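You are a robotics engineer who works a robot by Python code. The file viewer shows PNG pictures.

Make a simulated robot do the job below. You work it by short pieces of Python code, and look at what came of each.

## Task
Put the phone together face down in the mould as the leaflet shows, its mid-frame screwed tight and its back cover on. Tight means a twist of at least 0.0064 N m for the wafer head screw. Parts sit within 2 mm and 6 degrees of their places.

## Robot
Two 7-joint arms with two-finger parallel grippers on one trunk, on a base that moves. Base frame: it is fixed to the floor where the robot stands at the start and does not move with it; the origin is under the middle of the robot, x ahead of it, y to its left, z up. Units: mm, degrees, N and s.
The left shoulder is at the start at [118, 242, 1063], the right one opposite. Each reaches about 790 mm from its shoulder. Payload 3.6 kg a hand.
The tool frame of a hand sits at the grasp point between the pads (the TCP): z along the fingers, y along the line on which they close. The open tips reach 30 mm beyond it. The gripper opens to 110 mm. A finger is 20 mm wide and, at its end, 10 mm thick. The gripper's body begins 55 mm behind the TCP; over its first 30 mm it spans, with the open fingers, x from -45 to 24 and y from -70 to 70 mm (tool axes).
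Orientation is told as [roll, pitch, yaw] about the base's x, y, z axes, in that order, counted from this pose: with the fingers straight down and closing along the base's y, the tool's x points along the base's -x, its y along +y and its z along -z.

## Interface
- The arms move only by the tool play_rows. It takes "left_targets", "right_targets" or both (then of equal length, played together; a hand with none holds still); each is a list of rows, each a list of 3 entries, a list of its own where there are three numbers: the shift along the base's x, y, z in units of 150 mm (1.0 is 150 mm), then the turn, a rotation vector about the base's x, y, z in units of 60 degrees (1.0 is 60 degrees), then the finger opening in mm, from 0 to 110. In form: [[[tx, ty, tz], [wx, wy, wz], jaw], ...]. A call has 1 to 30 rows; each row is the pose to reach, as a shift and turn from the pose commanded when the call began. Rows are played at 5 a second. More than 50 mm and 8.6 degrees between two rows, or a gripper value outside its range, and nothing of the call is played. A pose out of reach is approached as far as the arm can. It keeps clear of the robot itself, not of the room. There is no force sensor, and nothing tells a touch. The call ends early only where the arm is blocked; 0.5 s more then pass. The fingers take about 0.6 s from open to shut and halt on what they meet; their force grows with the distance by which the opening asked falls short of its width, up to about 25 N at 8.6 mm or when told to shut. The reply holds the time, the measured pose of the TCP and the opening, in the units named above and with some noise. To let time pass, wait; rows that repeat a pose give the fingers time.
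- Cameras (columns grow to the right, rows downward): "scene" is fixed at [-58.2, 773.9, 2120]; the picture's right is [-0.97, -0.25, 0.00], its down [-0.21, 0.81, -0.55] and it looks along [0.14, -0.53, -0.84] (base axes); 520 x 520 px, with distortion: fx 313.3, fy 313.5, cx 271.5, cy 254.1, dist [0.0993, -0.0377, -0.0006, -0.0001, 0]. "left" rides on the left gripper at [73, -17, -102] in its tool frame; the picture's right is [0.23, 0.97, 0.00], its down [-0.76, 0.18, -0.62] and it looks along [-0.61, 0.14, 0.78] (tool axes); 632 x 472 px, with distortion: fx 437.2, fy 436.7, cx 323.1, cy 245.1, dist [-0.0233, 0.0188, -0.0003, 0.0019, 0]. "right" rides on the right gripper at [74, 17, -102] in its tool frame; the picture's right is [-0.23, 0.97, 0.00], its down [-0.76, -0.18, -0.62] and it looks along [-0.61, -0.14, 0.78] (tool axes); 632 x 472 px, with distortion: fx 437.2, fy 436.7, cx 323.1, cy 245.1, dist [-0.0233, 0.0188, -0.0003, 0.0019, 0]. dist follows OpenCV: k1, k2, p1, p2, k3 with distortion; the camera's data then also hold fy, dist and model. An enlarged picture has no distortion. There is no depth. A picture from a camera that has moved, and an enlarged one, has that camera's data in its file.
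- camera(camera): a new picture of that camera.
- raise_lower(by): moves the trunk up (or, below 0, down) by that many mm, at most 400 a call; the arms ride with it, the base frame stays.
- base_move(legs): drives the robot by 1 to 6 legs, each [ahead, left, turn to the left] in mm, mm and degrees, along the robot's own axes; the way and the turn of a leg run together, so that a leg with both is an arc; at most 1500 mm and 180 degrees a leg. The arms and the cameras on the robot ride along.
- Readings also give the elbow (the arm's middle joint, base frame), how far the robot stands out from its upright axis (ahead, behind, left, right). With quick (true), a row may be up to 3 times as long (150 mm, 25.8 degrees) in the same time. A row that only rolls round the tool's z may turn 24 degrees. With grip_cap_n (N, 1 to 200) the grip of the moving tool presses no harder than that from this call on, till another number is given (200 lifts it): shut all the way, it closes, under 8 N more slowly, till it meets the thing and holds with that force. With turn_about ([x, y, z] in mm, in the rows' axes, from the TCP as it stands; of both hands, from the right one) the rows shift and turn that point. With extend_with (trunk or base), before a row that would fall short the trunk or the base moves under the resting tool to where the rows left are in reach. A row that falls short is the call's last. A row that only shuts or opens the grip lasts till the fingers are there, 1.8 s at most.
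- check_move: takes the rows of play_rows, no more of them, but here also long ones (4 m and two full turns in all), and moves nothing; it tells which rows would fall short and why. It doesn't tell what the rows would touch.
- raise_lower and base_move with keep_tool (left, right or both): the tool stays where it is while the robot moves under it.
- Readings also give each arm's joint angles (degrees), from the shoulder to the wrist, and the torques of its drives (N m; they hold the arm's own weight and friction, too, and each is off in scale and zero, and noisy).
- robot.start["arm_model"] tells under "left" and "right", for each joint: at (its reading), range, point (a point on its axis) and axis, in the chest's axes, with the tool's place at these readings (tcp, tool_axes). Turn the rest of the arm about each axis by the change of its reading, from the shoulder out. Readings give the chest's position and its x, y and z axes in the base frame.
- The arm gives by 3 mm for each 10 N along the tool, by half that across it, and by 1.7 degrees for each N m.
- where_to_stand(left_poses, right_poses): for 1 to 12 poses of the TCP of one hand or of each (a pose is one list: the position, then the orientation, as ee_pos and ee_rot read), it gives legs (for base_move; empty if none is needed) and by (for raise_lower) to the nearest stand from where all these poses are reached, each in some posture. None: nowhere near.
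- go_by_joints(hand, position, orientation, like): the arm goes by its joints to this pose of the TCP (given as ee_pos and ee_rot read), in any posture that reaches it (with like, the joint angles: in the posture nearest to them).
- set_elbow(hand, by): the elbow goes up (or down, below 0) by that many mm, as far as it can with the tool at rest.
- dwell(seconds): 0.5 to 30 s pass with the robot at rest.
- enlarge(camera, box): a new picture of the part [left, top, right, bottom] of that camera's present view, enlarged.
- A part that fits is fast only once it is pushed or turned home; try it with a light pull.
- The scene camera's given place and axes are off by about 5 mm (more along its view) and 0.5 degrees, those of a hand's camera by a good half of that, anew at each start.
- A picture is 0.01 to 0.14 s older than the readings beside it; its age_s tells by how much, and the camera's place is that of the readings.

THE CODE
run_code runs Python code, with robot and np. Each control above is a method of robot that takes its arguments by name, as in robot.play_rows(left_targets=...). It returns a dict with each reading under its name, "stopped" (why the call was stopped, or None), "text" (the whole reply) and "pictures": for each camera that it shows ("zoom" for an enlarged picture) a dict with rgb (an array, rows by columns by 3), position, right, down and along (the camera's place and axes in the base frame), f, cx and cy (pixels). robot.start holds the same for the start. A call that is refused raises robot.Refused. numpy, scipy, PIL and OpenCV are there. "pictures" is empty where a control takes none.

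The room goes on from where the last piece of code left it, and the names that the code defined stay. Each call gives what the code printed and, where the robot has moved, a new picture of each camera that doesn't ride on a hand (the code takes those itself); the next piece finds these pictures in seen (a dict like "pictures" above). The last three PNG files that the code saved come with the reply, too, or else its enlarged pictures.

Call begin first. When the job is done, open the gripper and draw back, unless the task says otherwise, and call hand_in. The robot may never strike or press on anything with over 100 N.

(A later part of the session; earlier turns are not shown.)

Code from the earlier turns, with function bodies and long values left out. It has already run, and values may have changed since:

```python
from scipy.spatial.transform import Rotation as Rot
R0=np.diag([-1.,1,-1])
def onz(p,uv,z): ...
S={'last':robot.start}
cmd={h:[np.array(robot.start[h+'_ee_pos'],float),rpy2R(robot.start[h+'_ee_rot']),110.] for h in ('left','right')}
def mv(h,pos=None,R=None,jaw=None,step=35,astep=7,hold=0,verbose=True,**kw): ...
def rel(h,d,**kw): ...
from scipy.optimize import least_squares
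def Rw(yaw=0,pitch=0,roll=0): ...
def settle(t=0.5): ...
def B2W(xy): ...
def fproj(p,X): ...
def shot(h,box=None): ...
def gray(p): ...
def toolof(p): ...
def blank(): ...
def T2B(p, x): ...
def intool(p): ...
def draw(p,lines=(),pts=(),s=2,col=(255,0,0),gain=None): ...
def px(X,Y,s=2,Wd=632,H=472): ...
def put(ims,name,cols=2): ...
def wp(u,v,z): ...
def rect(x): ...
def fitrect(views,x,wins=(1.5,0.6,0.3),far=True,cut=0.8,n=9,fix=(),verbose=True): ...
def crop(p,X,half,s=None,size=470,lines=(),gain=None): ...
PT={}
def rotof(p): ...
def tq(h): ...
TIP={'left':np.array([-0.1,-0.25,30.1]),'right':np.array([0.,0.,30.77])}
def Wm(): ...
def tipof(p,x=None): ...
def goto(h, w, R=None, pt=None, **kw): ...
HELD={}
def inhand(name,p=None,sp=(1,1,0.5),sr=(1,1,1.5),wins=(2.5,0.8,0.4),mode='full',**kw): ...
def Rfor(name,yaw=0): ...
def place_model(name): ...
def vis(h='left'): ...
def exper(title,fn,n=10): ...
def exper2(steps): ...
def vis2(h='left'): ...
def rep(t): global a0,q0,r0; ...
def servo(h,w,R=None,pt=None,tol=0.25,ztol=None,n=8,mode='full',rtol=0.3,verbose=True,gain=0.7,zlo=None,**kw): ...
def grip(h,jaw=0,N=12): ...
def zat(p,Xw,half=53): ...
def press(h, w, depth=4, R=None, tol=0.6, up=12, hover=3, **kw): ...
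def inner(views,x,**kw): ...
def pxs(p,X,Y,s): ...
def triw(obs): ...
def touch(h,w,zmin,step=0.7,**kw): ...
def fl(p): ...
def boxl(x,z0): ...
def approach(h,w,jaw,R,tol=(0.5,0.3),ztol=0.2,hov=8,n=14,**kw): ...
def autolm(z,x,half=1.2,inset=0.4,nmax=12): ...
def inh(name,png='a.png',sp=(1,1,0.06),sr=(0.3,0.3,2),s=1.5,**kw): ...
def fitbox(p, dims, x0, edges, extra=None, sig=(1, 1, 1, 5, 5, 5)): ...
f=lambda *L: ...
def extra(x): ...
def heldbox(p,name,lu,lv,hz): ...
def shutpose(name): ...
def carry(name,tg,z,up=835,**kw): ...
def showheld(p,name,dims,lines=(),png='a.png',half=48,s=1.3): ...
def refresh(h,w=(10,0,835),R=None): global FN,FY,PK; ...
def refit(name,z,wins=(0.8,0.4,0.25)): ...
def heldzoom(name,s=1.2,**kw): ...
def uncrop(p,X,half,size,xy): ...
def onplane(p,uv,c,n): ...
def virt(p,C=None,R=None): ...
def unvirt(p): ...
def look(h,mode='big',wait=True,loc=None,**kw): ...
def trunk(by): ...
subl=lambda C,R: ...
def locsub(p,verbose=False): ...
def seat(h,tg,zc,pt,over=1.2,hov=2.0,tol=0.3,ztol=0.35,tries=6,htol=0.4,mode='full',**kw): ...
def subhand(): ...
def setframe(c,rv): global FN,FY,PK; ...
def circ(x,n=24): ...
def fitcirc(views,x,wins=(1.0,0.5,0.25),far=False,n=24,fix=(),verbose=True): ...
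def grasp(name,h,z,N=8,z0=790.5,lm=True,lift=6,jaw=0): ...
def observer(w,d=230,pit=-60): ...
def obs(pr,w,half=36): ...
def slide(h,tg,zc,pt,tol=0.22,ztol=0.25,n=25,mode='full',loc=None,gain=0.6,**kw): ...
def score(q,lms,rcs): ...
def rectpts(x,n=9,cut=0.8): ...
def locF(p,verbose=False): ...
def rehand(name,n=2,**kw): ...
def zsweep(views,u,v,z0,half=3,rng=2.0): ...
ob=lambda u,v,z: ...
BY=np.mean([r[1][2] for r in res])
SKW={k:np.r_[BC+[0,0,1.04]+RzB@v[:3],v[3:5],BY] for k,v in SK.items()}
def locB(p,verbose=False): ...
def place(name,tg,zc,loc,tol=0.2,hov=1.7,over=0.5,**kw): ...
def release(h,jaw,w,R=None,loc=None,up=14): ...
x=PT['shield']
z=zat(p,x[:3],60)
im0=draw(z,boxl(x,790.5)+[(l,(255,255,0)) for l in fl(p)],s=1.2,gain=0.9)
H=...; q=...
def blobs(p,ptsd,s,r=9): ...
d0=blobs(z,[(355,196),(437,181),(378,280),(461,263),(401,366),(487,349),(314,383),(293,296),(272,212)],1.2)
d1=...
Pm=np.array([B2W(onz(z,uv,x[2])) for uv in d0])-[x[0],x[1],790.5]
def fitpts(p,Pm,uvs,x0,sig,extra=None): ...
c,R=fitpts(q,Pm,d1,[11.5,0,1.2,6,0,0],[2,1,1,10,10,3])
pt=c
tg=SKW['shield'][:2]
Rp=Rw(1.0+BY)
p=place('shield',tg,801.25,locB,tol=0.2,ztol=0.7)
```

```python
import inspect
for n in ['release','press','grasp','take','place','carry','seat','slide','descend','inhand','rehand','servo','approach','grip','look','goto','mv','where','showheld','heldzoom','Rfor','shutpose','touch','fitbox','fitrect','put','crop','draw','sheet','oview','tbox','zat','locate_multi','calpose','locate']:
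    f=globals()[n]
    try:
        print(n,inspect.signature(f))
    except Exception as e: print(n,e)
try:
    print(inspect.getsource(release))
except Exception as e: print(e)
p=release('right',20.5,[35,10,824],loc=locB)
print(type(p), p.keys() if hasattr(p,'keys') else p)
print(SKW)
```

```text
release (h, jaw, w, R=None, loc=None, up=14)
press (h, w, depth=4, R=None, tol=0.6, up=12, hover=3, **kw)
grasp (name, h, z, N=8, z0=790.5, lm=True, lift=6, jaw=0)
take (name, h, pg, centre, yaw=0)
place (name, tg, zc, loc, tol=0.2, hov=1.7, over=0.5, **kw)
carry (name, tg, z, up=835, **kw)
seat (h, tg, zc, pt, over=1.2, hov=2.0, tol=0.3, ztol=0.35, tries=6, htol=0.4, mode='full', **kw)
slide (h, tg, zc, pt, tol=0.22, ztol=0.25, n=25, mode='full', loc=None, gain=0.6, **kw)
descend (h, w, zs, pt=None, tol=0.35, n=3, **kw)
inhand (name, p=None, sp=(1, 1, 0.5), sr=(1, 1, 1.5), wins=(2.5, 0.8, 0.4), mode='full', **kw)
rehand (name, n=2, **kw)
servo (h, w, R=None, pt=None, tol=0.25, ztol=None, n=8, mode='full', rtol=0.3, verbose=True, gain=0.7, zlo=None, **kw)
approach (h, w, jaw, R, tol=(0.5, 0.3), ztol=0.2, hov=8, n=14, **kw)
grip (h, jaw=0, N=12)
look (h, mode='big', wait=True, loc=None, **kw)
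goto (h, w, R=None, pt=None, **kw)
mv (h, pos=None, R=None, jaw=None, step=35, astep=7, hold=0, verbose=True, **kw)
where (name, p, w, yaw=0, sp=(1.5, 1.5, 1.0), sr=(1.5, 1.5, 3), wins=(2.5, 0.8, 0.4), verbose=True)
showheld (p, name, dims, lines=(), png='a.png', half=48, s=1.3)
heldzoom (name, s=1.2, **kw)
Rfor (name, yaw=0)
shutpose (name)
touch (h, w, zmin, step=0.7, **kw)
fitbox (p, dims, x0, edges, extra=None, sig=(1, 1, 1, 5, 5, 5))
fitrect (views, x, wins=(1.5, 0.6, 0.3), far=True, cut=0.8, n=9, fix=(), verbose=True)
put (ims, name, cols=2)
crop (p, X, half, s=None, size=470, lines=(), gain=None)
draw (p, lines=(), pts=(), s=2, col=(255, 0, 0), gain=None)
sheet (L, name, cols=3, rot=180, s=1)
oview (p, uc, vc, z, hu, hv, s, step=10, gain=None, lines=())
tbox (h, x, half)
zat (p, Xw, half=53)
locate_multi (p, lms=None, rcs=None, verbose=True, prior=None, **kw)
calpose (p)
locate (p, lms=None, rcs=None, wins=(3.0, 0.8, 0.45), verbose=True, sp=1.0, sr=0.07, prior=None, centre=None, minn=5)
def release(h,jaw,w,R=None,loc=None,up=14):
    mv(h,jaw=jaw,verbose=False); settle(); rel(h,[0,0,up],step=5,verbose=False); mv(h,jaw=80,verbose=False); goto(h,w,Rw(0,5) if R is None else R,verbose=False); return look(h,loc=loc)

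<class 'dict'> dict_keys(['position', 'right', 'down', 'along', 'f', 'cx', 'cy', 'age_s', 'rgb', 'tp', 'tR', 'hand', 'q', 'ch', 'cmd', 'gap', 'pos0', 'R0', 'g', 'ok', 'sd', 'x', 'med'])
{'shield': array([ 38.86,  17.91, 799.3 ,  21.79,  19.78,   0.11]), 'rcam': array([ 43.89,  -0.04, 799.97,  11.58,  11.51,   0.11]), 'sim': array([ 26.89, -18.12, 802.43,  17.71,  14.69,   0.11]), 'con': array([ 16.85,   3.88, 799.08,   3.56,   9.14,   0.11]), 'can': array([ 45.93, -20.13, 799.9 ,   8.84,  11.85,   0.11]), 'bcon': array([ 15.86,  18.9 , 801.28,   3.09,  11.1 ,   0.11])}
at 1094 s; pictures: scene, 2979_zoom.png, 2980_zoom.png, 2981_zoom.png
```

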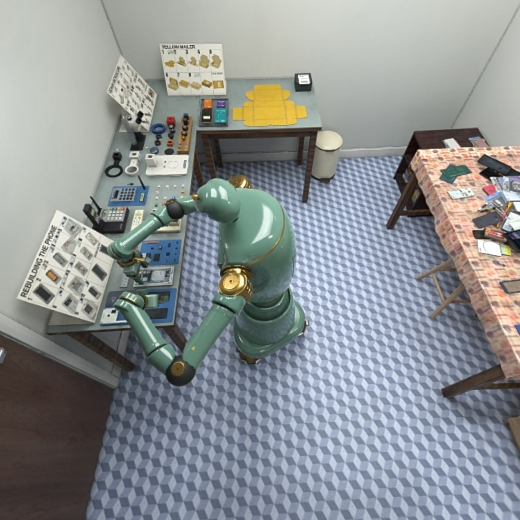

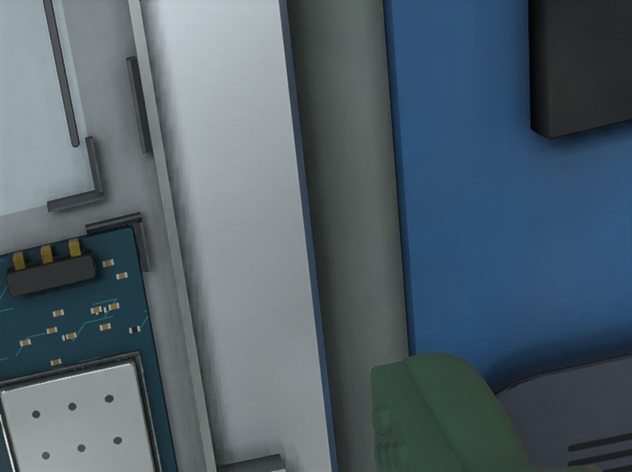

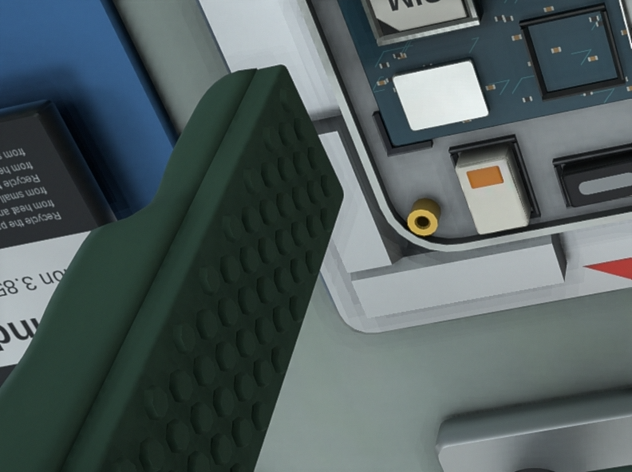

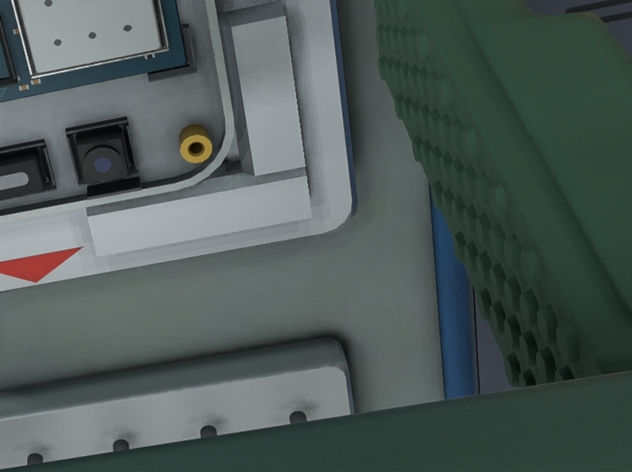

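```python
x=SKW['shield'].copy()
put([crop(p,wp(38.9,17.9,800),16,size=700,lines=[rect(np.array([38.86,17.91,800.1,20.2,18.2,0.11]))])],'a.png',cols=1)
```

```text
at 1094 s; pictures: a.png
```

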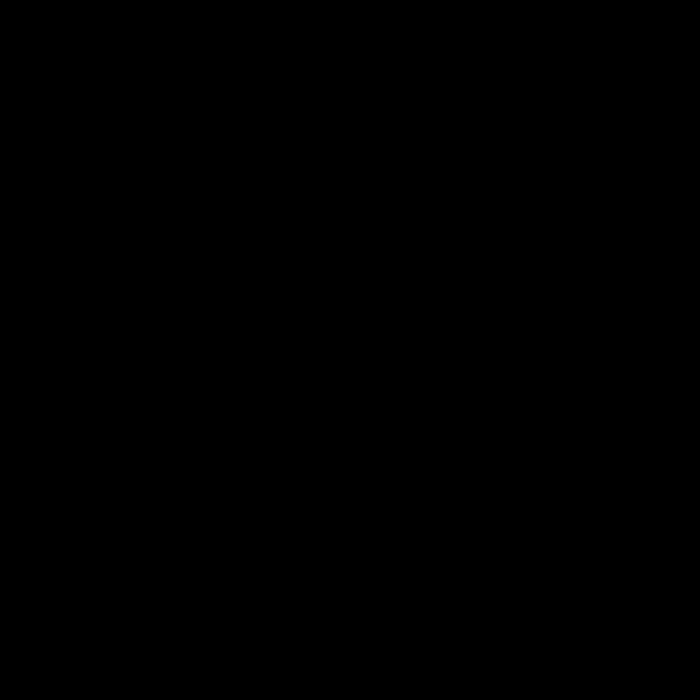

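```python
print(PT['shield'])
put([crop(p,[38.9,17.9,800],16,size=700,lines=[rect(np.array([38.86,17.91,800.1,PT['shield'][3],PT['shield'][4],0.11]))])],'a.png',cols=1)
```

```text
[ -45.13 -129.14  792.05   19.81   17.78    0.11]
at 1094 s; pictures: a.png
```

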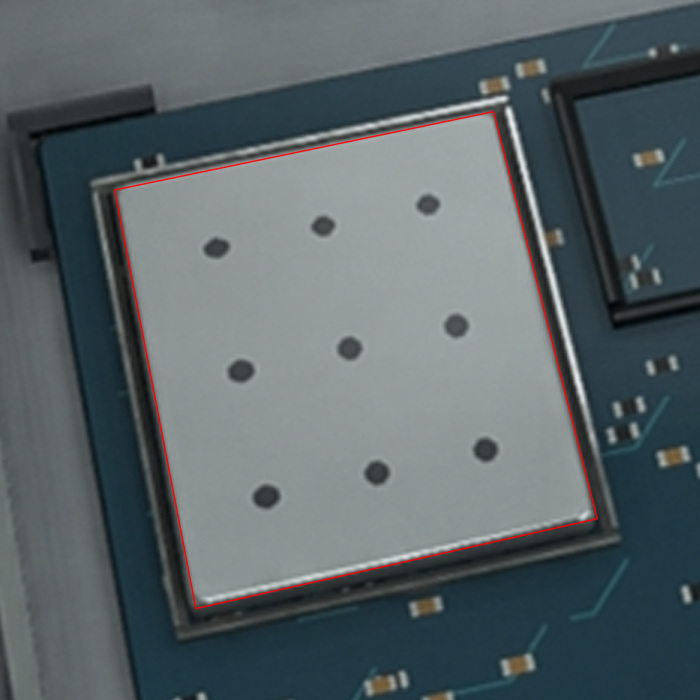

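```python
blank()
```

```text
at 1094 s; pictures: z.png
```

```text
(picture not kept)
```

```python
x=PT['rcam']; print(x)
goto('right',[35,10,850],verbose=False)
goto('right',[x[0]+3.5,x[1],840],Rw(0,-9),jaw=40,verbose=False)
goto('right',[x[0]+3.5,x[1],812],Rw(0,-9),jaw=40,verbose=False)
p=look('right'); print(tipof(p),rotof(p))
print('low corner',tipof(p,TIP['right']+[10,0,0]),'high',tipof(p,TIP['right']+[-10,0,0]))
z=zat(p,x[:3],53)
put([draw(z,boxl(x,790.5),s=1.2,gain=0.7),draw(shot('right'),s=1.2)],'a.png',cols=2)
```

```text
[-45.15 -90.08 794.45   9.51   9.51  -0.01]
  loc lm 43 edge 41 med 0.046 corr [ 0.71  0.7  -0.57 -0.07 -0.06 -0.03] sd [0.07 0.12 0.11 0.03 0.03 0.02]
[-40.4  -88.68 812.  ] [-0.03 -9.01 -0.21]
low corner [-50.27 -88.64 810.43] high [-30.52 -88.71 813.56]
at 1098 s; pictures: scene, a.png
```

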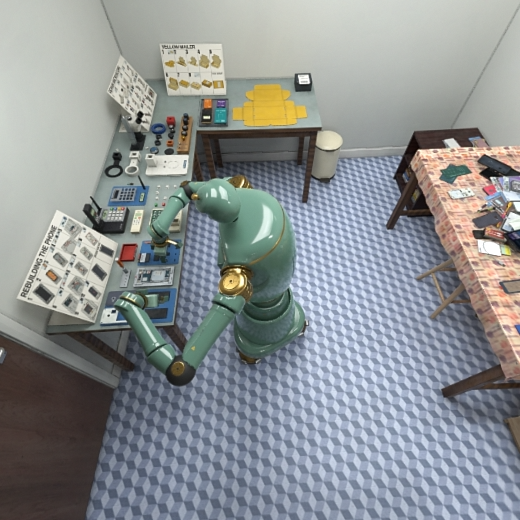

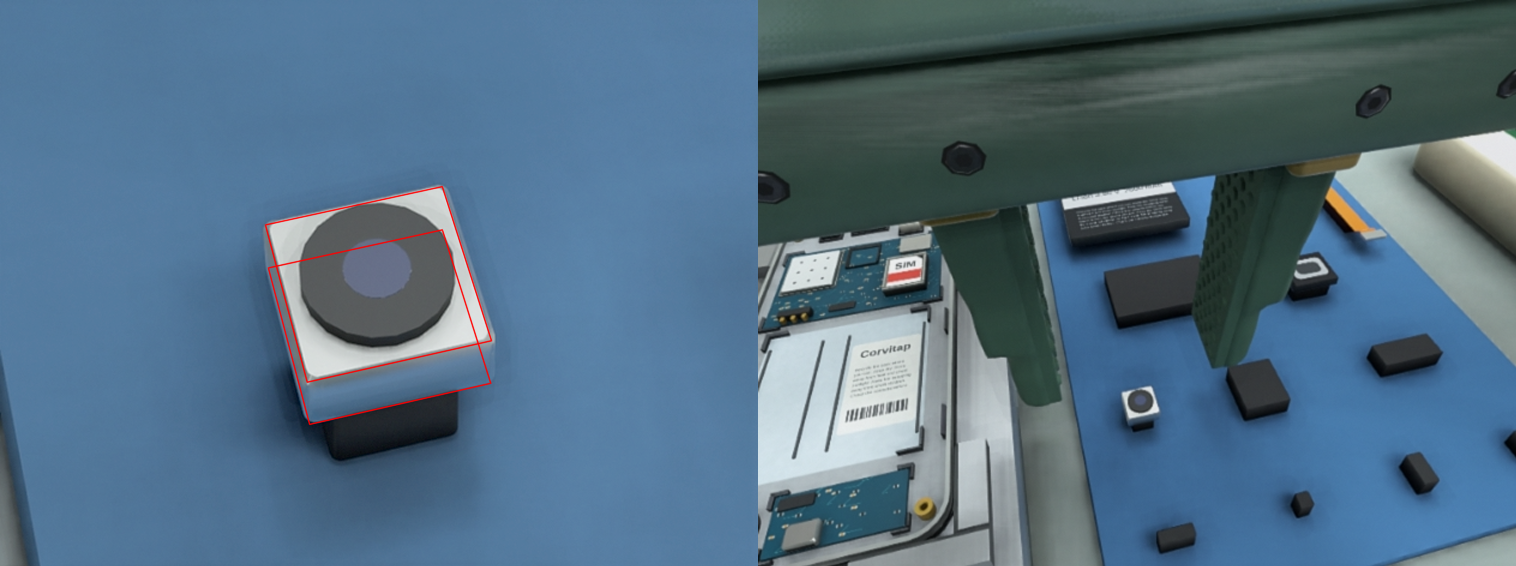

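```python
x=PT['rcam']
p=approach('right',[x[0]+3.5,x[1],793.0],14.5,Rw(0,-9),tol=(0.45,0.18),ztol=0.25,n=18)
z=zat(p,x[:3],53)
print('low corner',tipof(p,TIP['right']+[10,0,0]))
put([draw(z,boxl(x,790.5),s=1.2,gain=0.7),draw(shot('right'),s=1.2)],'a.png',cols=2)
```

```text
servo right it 4 at [-41.09 -90.16 800.91] err [ 0.55 -0.08 -0.09] rot err [-0.14 -0.21  0.23] sd [0.07 0.1  0.1 ] not within tol
servo right it 18 at [-41.72 -90.32 793.06] err [-0.07 -0.23  0.06] rot err [ 0.09 -0.08 -0.04] sd [0.07 0.11 0.11] not within tol
low corner [-51.59 -90.31 791.48]
at 1123 s; pictures: scene, a.png
```

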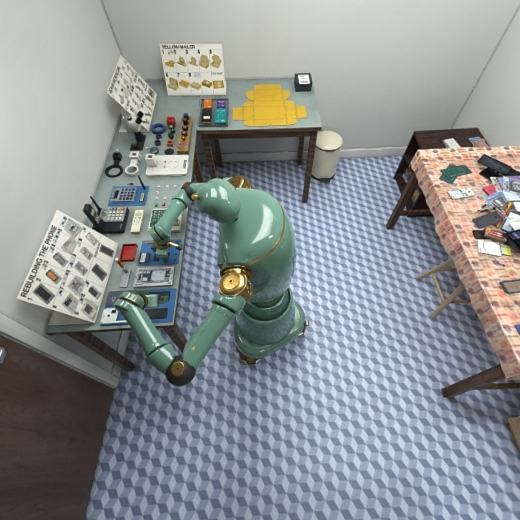

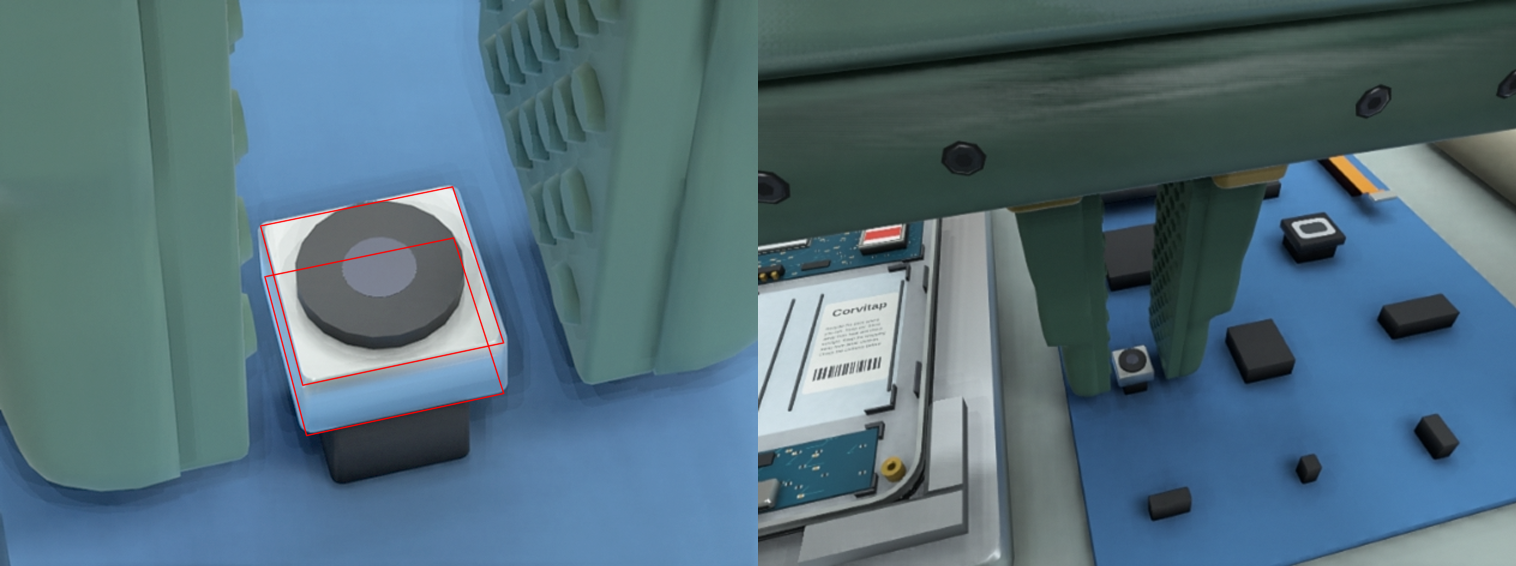

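```python
x=PT['rcam']
p=grasp('rcam','right',z,N=8,lm=False,lift=6,jaw=8.5)
shutpose('rcam'); settle()
z2,im=heldzoom('rcam')
put([HELD['rcam']['im0'],im],'a.png',cols=2)
```

```text
gap 13.2
tips when shut [-41.82 -90.78 793.15] part [-45.15 -90.08 794.45]
rcam [3.7 0.7 2.1]
at 1127 s; pictures: scene, a.png
```

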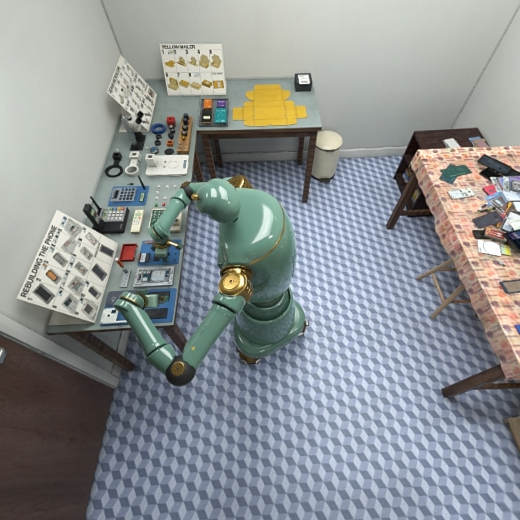

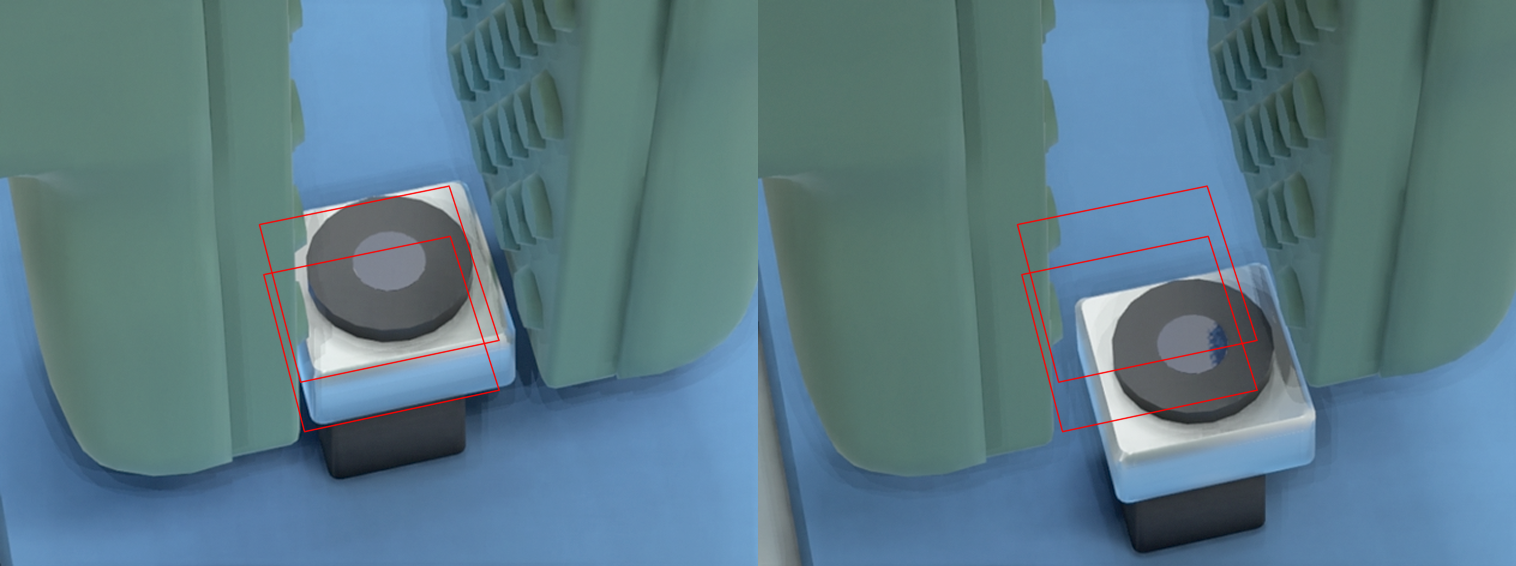

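```python
r=settle(); print(r['right_finger_gap'], cmd['right'][2]); print(r['text'])
p=look('right'); print(tipof(p))
z=zat(p,x[:3],53); x2=fitrect([z],np.r_[x[0],x[1]-0.7,x[2:]],fix=(2,3,4),far=False)
put([draw(z,boxl(x2,790.5),s=1.2,gain=0.7),draw(shot('right'),s=1.2)],'a.png',cols=2)
```

```text
13.3 8.5
time: 1127.5
left_ee_pos: [547.9, 360.2, 950.9]
left_ee_rot: [-0.1, -29.8, -72.9]
left_finger_gap: 109.9
left_joint angles: [87.6, 62.8, -71.6, 117.3, -101.7, 87.2, 117.9]
left_joint torques: [10.76, 1.58, 7.15, 0.12, 0.34, -0.17, 0.0]
left_elbow: [274.9, 604.2, 1079.8]
right_ee_pos: [644.9, 86.9, 829.3]
right_ee_rot: [0.1, -8.8, 17.1]
right_finger_gap: 13.3
right_joint angles: [75.3, 27.8, -75.9, 109.0, 98.6, -117.7, 113.5]
right_joint torques: [12.84, 0.12, 6.52, 2.36, -0.28, 0.03, 0.08]
right_elbow: [600.6, -210.4, 988.6]
trunk travel left (down, up): [-231.0, 532.0]
robot x, y, heading: [156.2, 40.5, 15.5]
stands out: [529.0, 324.0, 578.0, 427.0]
chest position: [234.7, 65.4, 1117.9]
chest axes: [[0.9409, 0.2599, -0.2171], [-0.2663, 0.9639, -0.0002], [0.2092, 0.058, 0.9761]]
  loc lm 16 edge 31 med 0.047 corr [ 0.74  0.31 -0.52 -0.04 -0.03  0.01] sd [0.09 0.17 0.14 0.04 0.04 0.03]
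[-41.61 -89.55 799.64]
[-44.99 -90.91 794.45   9.51   9.51  -0.08] n [9 9 9 9] med 0.039
at 1128 s; pictures: scene, a.png
```

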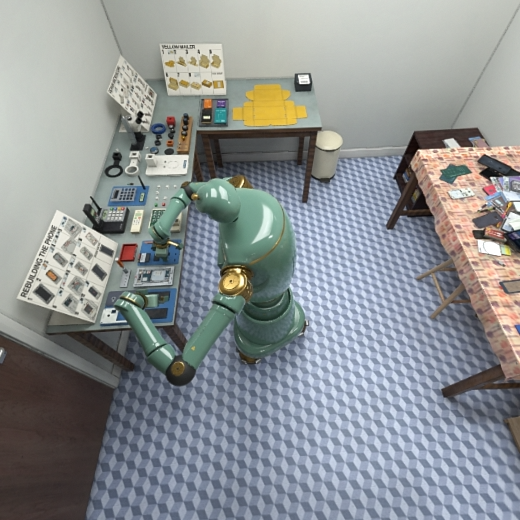

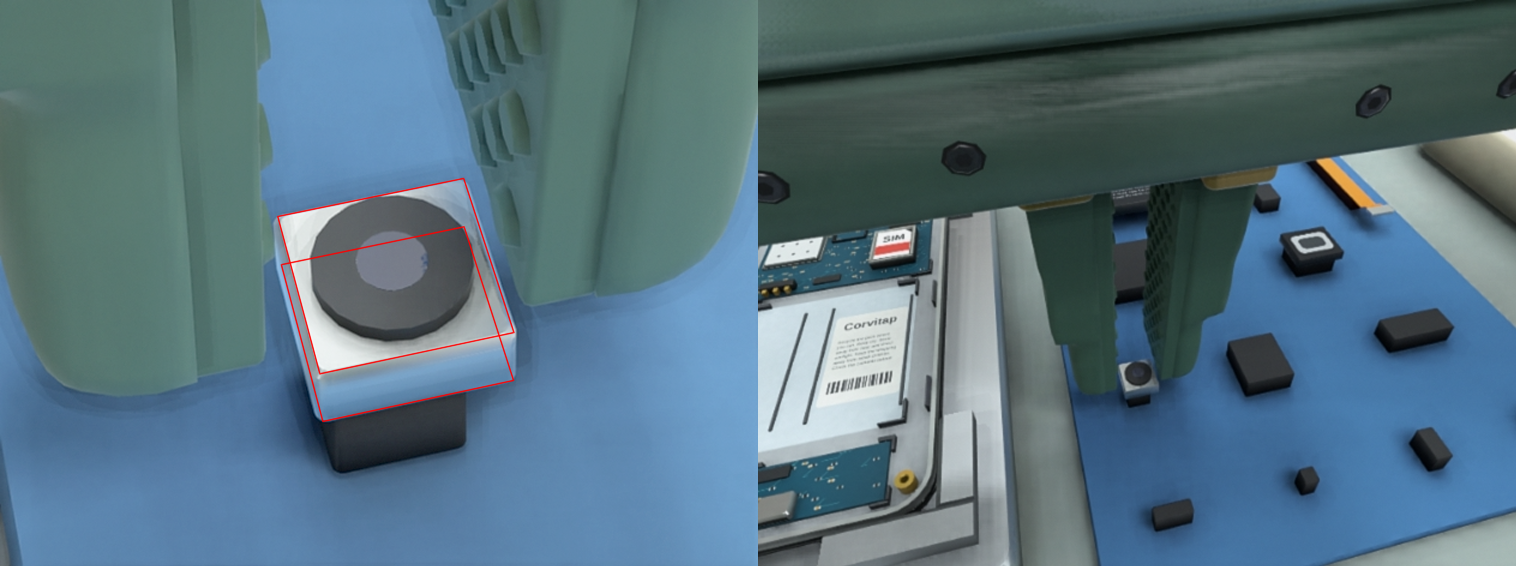

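```python
PT['rcam']=x=x2.copy()
mv('right',jaw=17,verbose=False,grip_cap_n=200); r=settle(); print(r['right_finger_gap'])
mv('right',jaw=13.5,verbose=False); r=settle(); print(r['right_finger_gap'])
p=servo('right',[x[0]+3.5,x[1],798],Rw(0,-9),tol=0.6,ztol=0.8)
p=servo('right',[x[0]+3.5,x[1],793.0],Rw(0,-9),tol=(0.5,0.25),ztol=0.3,n=15)
z=zat(p,x[:3],53)
put([draw(z,boxl(x,790.5),s=1.2,gain=0.7),draw(shot('right'),s=1.2)],'a.png',cols=2)
```

```text
16.8
13.8
servo right it 3 at [-41.25 -90.91 797.95] err [ 0.23 -0.   -0.05] rot err [-0.01 -0.12 -0.01] sd [0.07 0.11 0.1 ] OK
servo right it 4 at [-41.29 -90.98 793.01] err [ 0.2  -0.07  0.01] rot err [ 0.01 -0.09  0.  ] sd [0.07 0.11 0.11] OK
at 1138 s; pictures: scene, a.png
```

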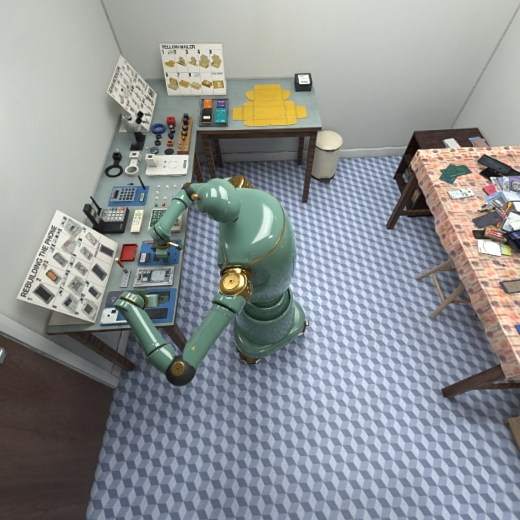

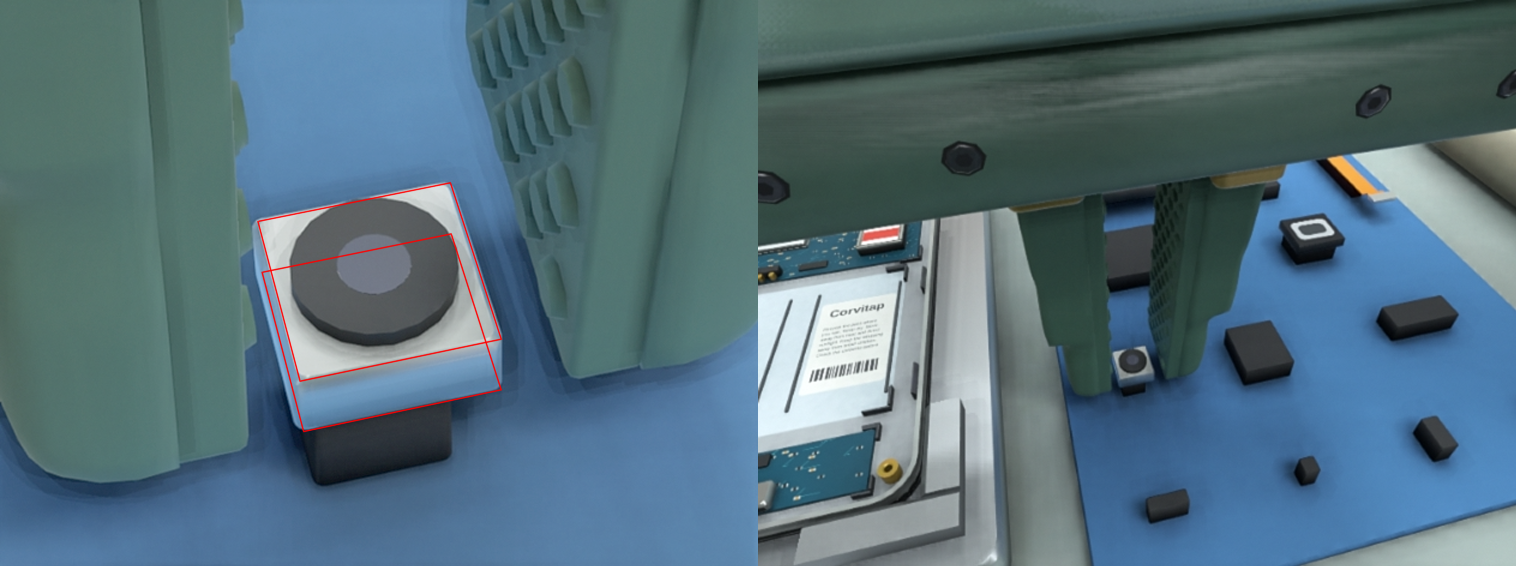

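```python
PT['rcam'][1]=-90.75; x=PT['rcam']
p=grasp('rcam','right',z,N=200,lm=False,lift=0,jaw=8.3)
shutpose('rcam')
if S['last']['right_finger_gap']<10.8:
    rel('right',[0,0,6],step=3,verbose=False); settle()
z2,im=heldzoom('rcam')
put([HELD['rcam']['im0'],im],'a.png',cols=2)
```

```text
gap 9.7
tips when shut [-41.22 -90.88 792.88] part [-44.99 -90.75 794.45]
rcam [4.09 0.13 1.75]
at 1141 s; pictures: scene, a.png
```

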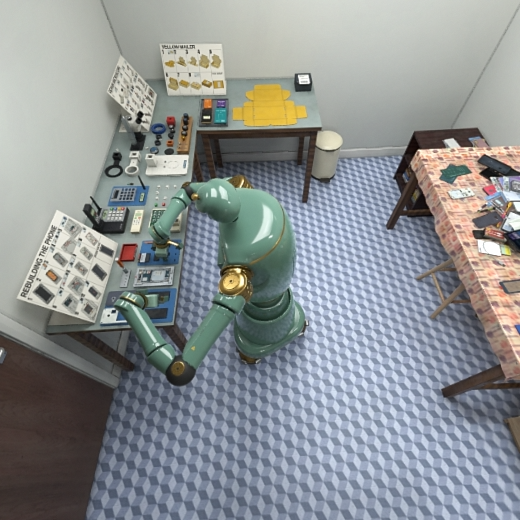

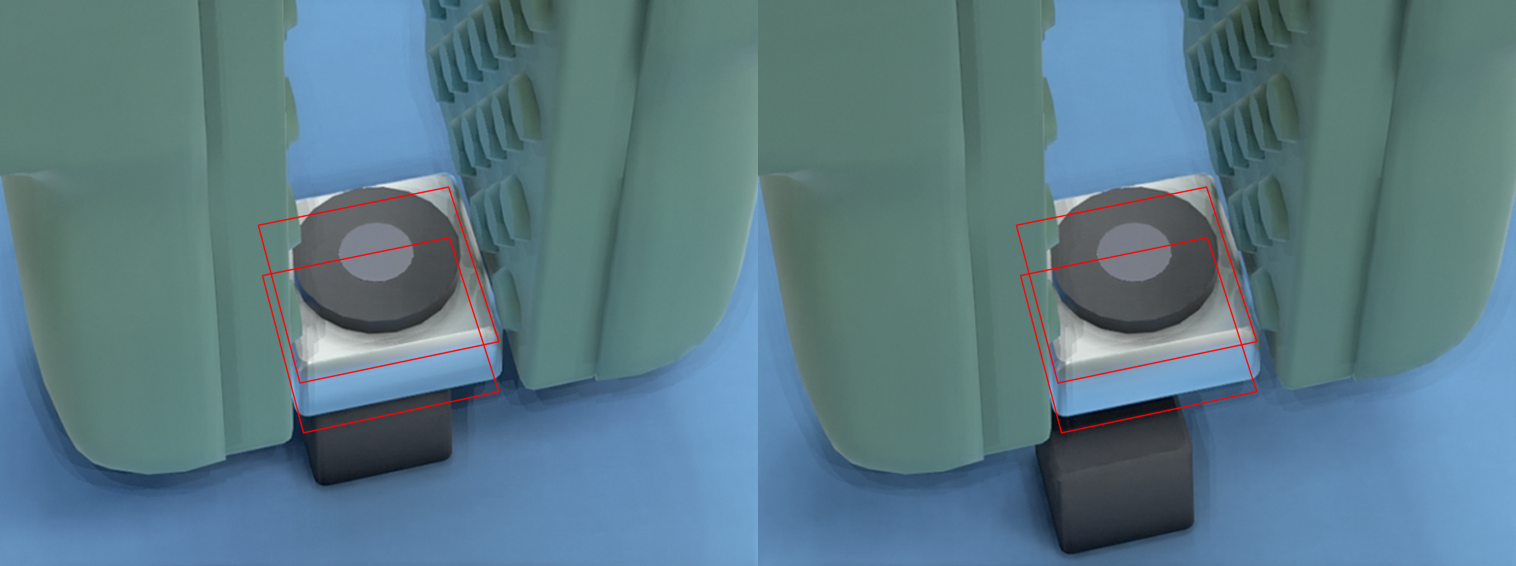

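```python
blank()
```

```text
at 1141 s; pictures: z.png
```

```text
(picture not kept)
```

```python
goto('right',[-42,-90,830],step=12,verbose=False)
goto('right',[-60,-90,900],Rw(0,-9),step=25,verbose=False)
observer((-60,-90,900))
pr=look('right'); print(tipof(pr),rotof(pr))
zo=obs(pr,(-60,-90,900),half=53)
z2,im=heldzoom('rcam')
H=HELD['rcam']
im1=draw(zo,heldbox(pr,'rcam',10,10,3.95)+[T2B(pr,TIP['right']+np.array([[10,5,-10],[10,5,0],[-10,5,0],[-10,5,-10]]))],s=1.6,gain=0.7)
put([im1,draw(zo,s=1.6,gain=0.7)],'a.png',cols=1); put(im,'b.png')
```

```text
loc lm 65 edge 76 med 0.037 corr [-0.21 -0.2   1.57  0.02 -0.17  0.07] sd [0.09 0.14 0.11 0.02 0.03 0.02]
[-59.74 -91.41 898.56] [ 0.07 -9.17  0.  ]
at 1146 s; pictures: scene, a.png, b.png
```

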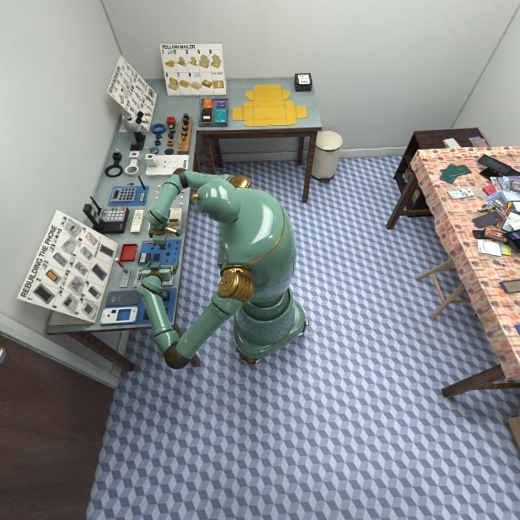

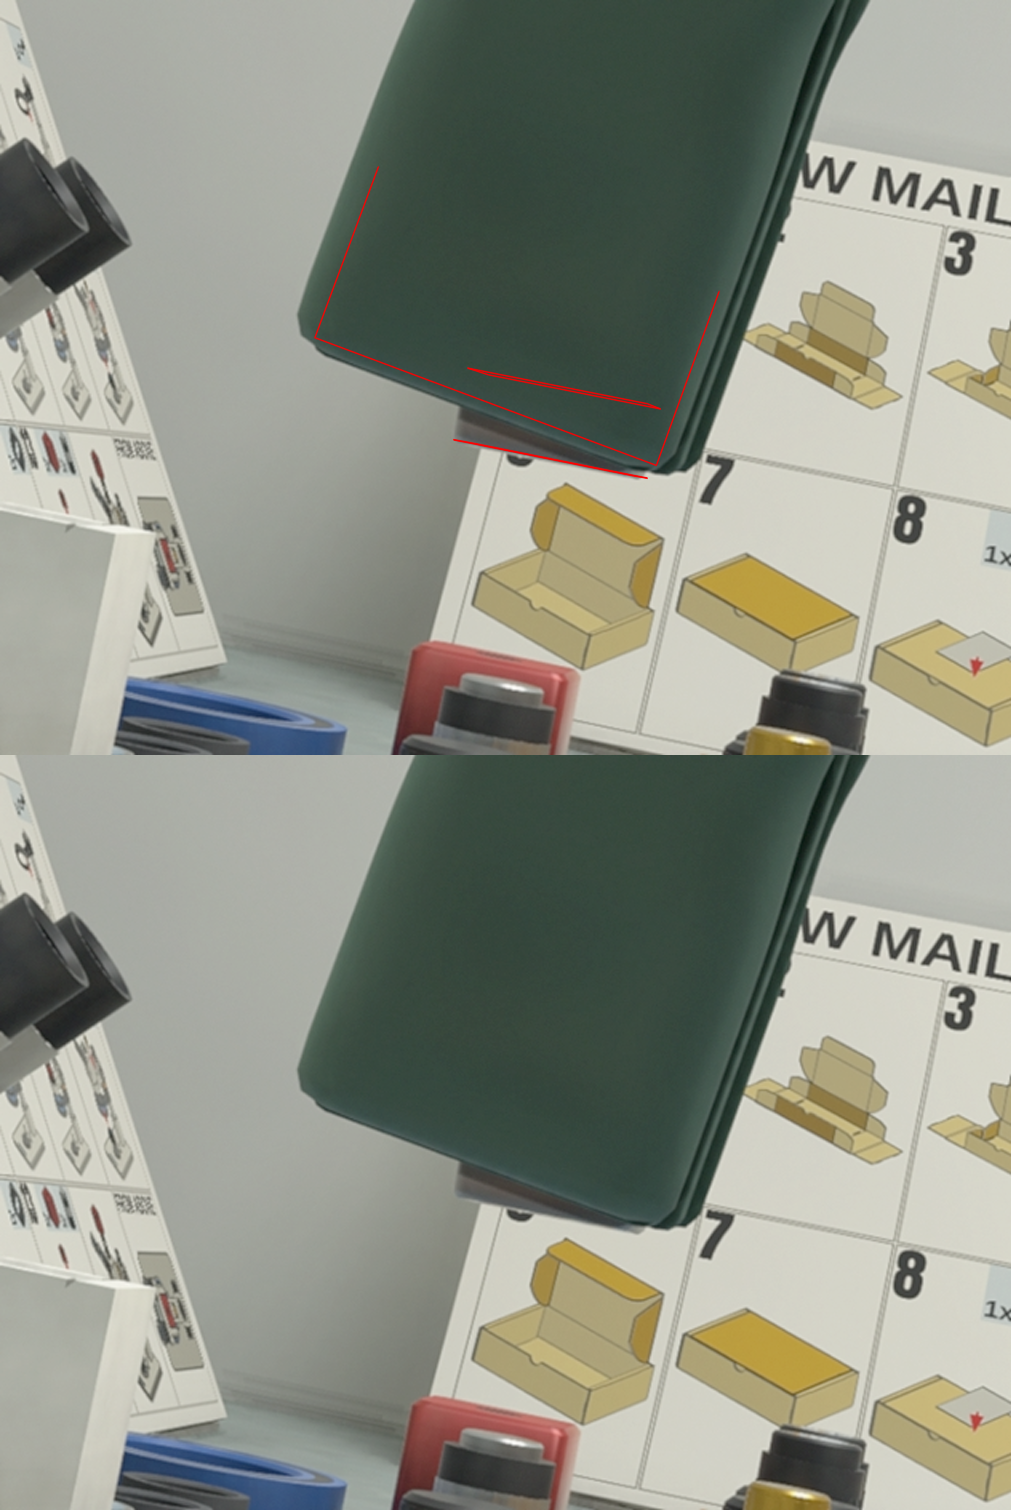

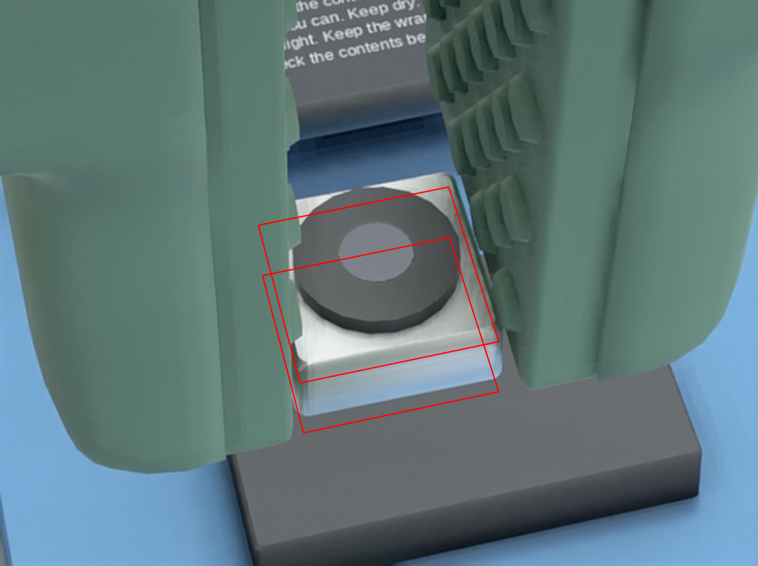

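```python
H=HELD['rcam']; tp,tR=toolof(H['pg']); H['pt']=H['pt']+tR.T@Wm()@np.array([0.3,-0.15,0.75]); print(H['pt']-TIP['right'])
goto('left',[-60,200,950],Rw(270,-30),verbose=False)
goto('right',[-20,-40,860],step=25,verbose=False)
tg=SKW['rcam'][:2]
p=carry('rcam',tg,803.0,up=835,loc=locB)
print('low corner',tipof(p,TIP['right']+[10,0,0]))
sk=SKW['rcam']
im=showheld(p,'rcam',(10,10,3.95),lines=[rect(sk),rect(np.r_[sk[:3],10.3,10.3,sk[5]])],png=None,half=53,s=1.2)
put([im,draw(shot('right'),s=1.2)],'a.png')
```

```text
[ 3.68 -0.02  1.06]
servo right it 1 at [ 43.44   0.33 803.53] err [-0.45  0.37  0.53] rot err [0.15 0.11 0.15] sd [0.06 0.03 0.08] OK
low corner [ 37.03   0.33 803.59]
at 1153 s; pictures: scene, a.png
```

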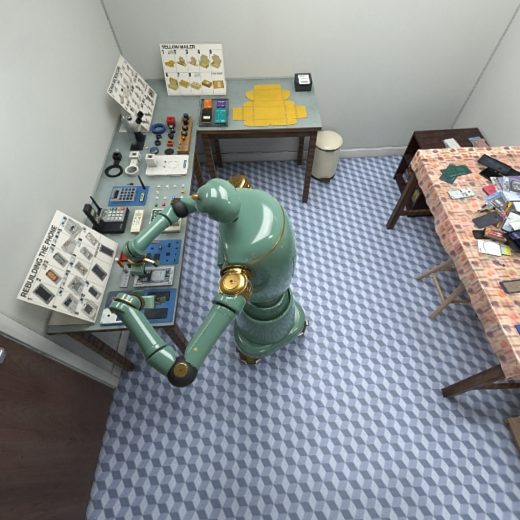

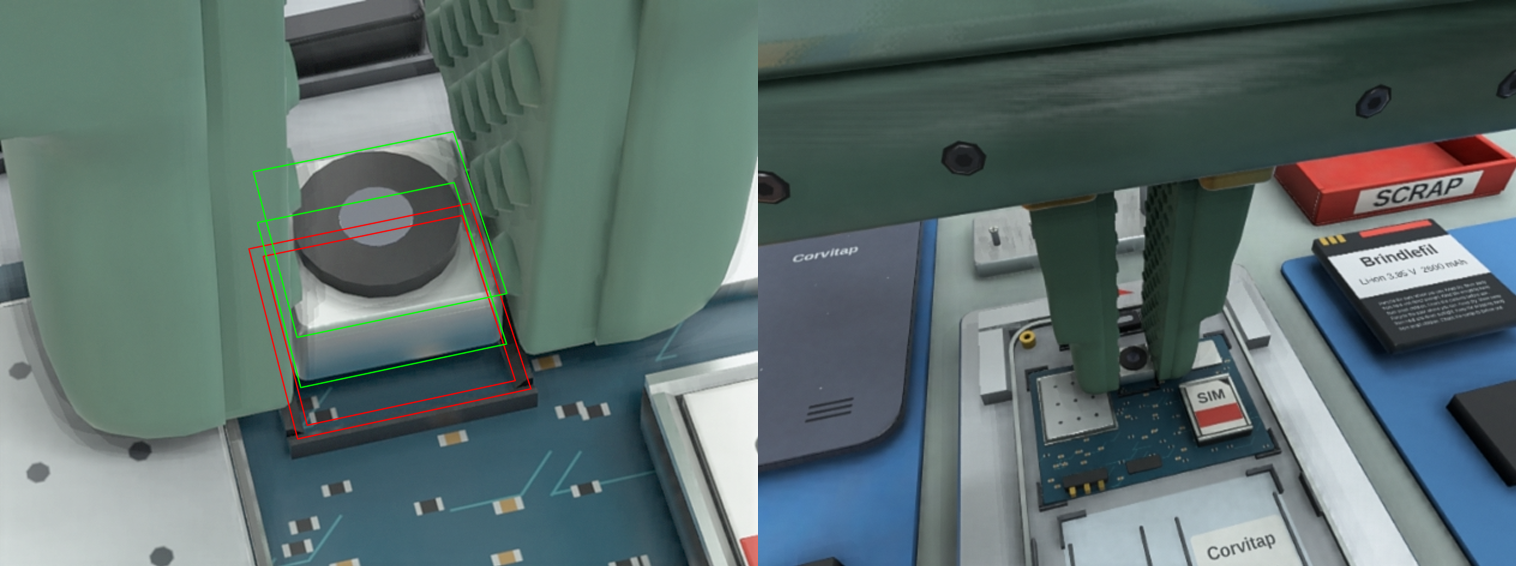

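```python
p=place('rcam',tg,800.05,locB,tol=0.2,hov=1.7,over=0.5,ztol=0.35)
print('low corner',tipof(p,TIP['right']+[10,0,0]),p['done'])
im=showheld(p,'rcam',(10,10,3.95),lines=[rect(np.r_[sk[:3],12.1,12.1,sk[5]])],png=None,half=53,s=1.2)
put([im,draw(shot('right'),s=1.2)],'a.png')
```

```text
try 0 hover err [0.28 0.23 1.63] down err [ 0.71 -0.68  0.  ] tips z 801.68 [15.54 -1.74  5.96] 
 try 1 hover err [-0.03  0.06  1.63] down err [-0.54  0.23  0.03] tips z 801.70 [15.51 -1.8   6.01] 
 try 2 hover err [-0.06 -0.26  1.35] down err [-0.58 -0.09 -0.12] tips z 801.55 [15.29 -1.65  5.92] 
slide it 7 err [-0.63  0.26  0.04] cmd d [ 0.23 -0.52  0.  ] tips z 801.72 [15.38 -2.01  5.97] NOT OK
[[-0.56 -0.05  0.25  0.27  0.28 -0.26 -0.64 -0.63]
 [-0.11  0.68  0.04 -0.08 -0.05  0.15  0.21  0.26]
 [-0.12  0.31 -0.14 -0.17 -0.18 -0.33  0.02  0.04]]
 try 0 hover err [0.04 0.01 2.19] down err [ 0.48  0.13 -0.24] tips z 801.44 [15.09 -1.4   5.82] 
 try 1 hover err [0.08 0.32 2.05] down err [-0.07 -0.48 -0.17] tips z 801.50 [15.27 -1.97  5.86] 
 try 2 hover err [0.06 0.17 1.77] down err [ 0.43 -0.24 -0.27] tips z 801.40 [14.66 -0.99  5.44] 
slide it 7 err [-0.57  0.   -0.27] cmd d [ 0.13 -0.11  0.  ] tips z 801.40 [14.41 -0.4   5.32] NOT OK
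[[ 0.43  0.42  1.76 -0.03 -1.12 -1.07 -0.61 -0.57]
 [-0.26 -0.27  0.41  0.38 -0.08 -0.05  0.03  0.  ]
 [-0.27 -0.26 -3.13 -0.32 -0.23 -0.19 -0.04 -0.27]]
 try 0 hover err [-0.21 -0.53  1.09] down err [ 0.19 -0.35  0.57] tips z 802.24 [15.53 -1.79  6.04] 
 try 1 hover err [0.28 0.22 1.5 ] down err [0.78 0.22 0.1 ] tips z 801.78 [15.18 -1.59  5.8 ] 
 try 2 hover err [0.26 0.02 1.44] down err [ 0.89  0.03 -0.01] tips z 801.67 [14.99 -1.52  5.69] 
slide it 7 err [ 0.03  0.24 -0.07] cmd d [-1.02 -0.06 -0.4 ] tips z 801.61 [13.78 -2.09  5.55] NOT OK
[[ 0.89  0.88  0.3  -0.21 -0.8   0.13  0.47  0.03]
 [ 0.03  0.03  0.21  1.64 -0.29 -1.15 -0.41  0.24]
 [ 0.   -0.13  0.19  0.72  0.1   0.09 -0.07 -0.07]]
low corner [ 37.51   0.22 800.02] False
at 1216 s; pictures: scene, a.png
```

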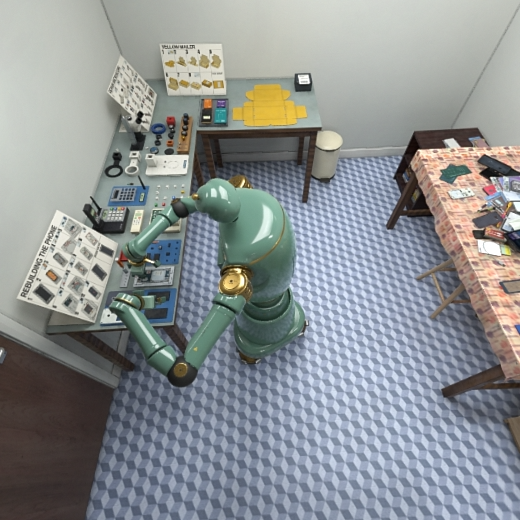

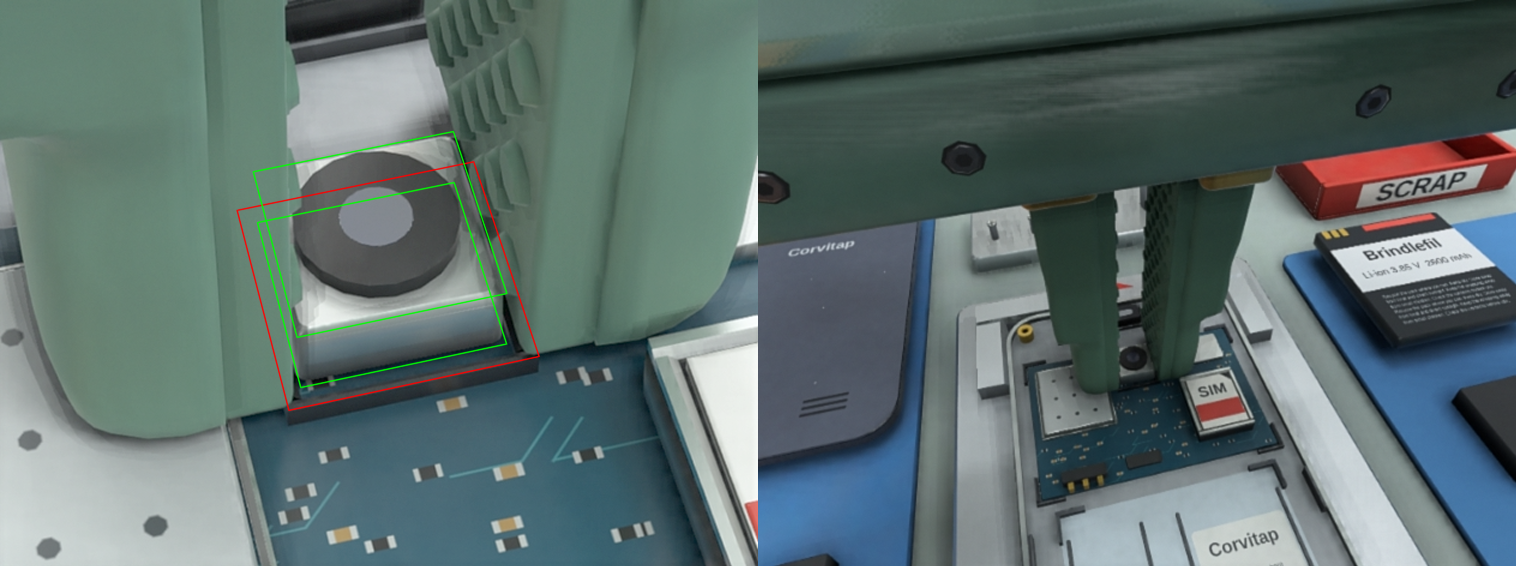

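```python
pt=HELD['rcam']['pt']
for i in range(6):
    p=look('right',loc=locB); e=tipof(p,pt)-np.r_[tg,800.05]; print(e,tq('right')[:3],p['sd'][:3])
    if np.hypot(*e[:2])<0.27: break
    d=-e[:2]*0.6
    if np.linalg.norm(d)<0.25: d*=0.25/np.linalg.norm(d)
    rel('right',Wm()@np.r_[d,0],verbose=False)
if np.hypot(*e[:2])<0.27:
    p=release('right',13.5,[40,0,824],loc=locB)
    put([crop(p,[43.9,0,801],14,size=700,lines=[rect(np.array([43.89,-0.04,802.53,9.6,9.6,0.11]))]),crop(p,[38,0,801],36,size=700)],'a.png',cols=2)
else: blank()
```

```text
[-0.05  0.16 -0.18] [14.17 -2.2   5.43] [0.07 0.03 0.11]
at 1221 s; pictures: scene, a.png
```

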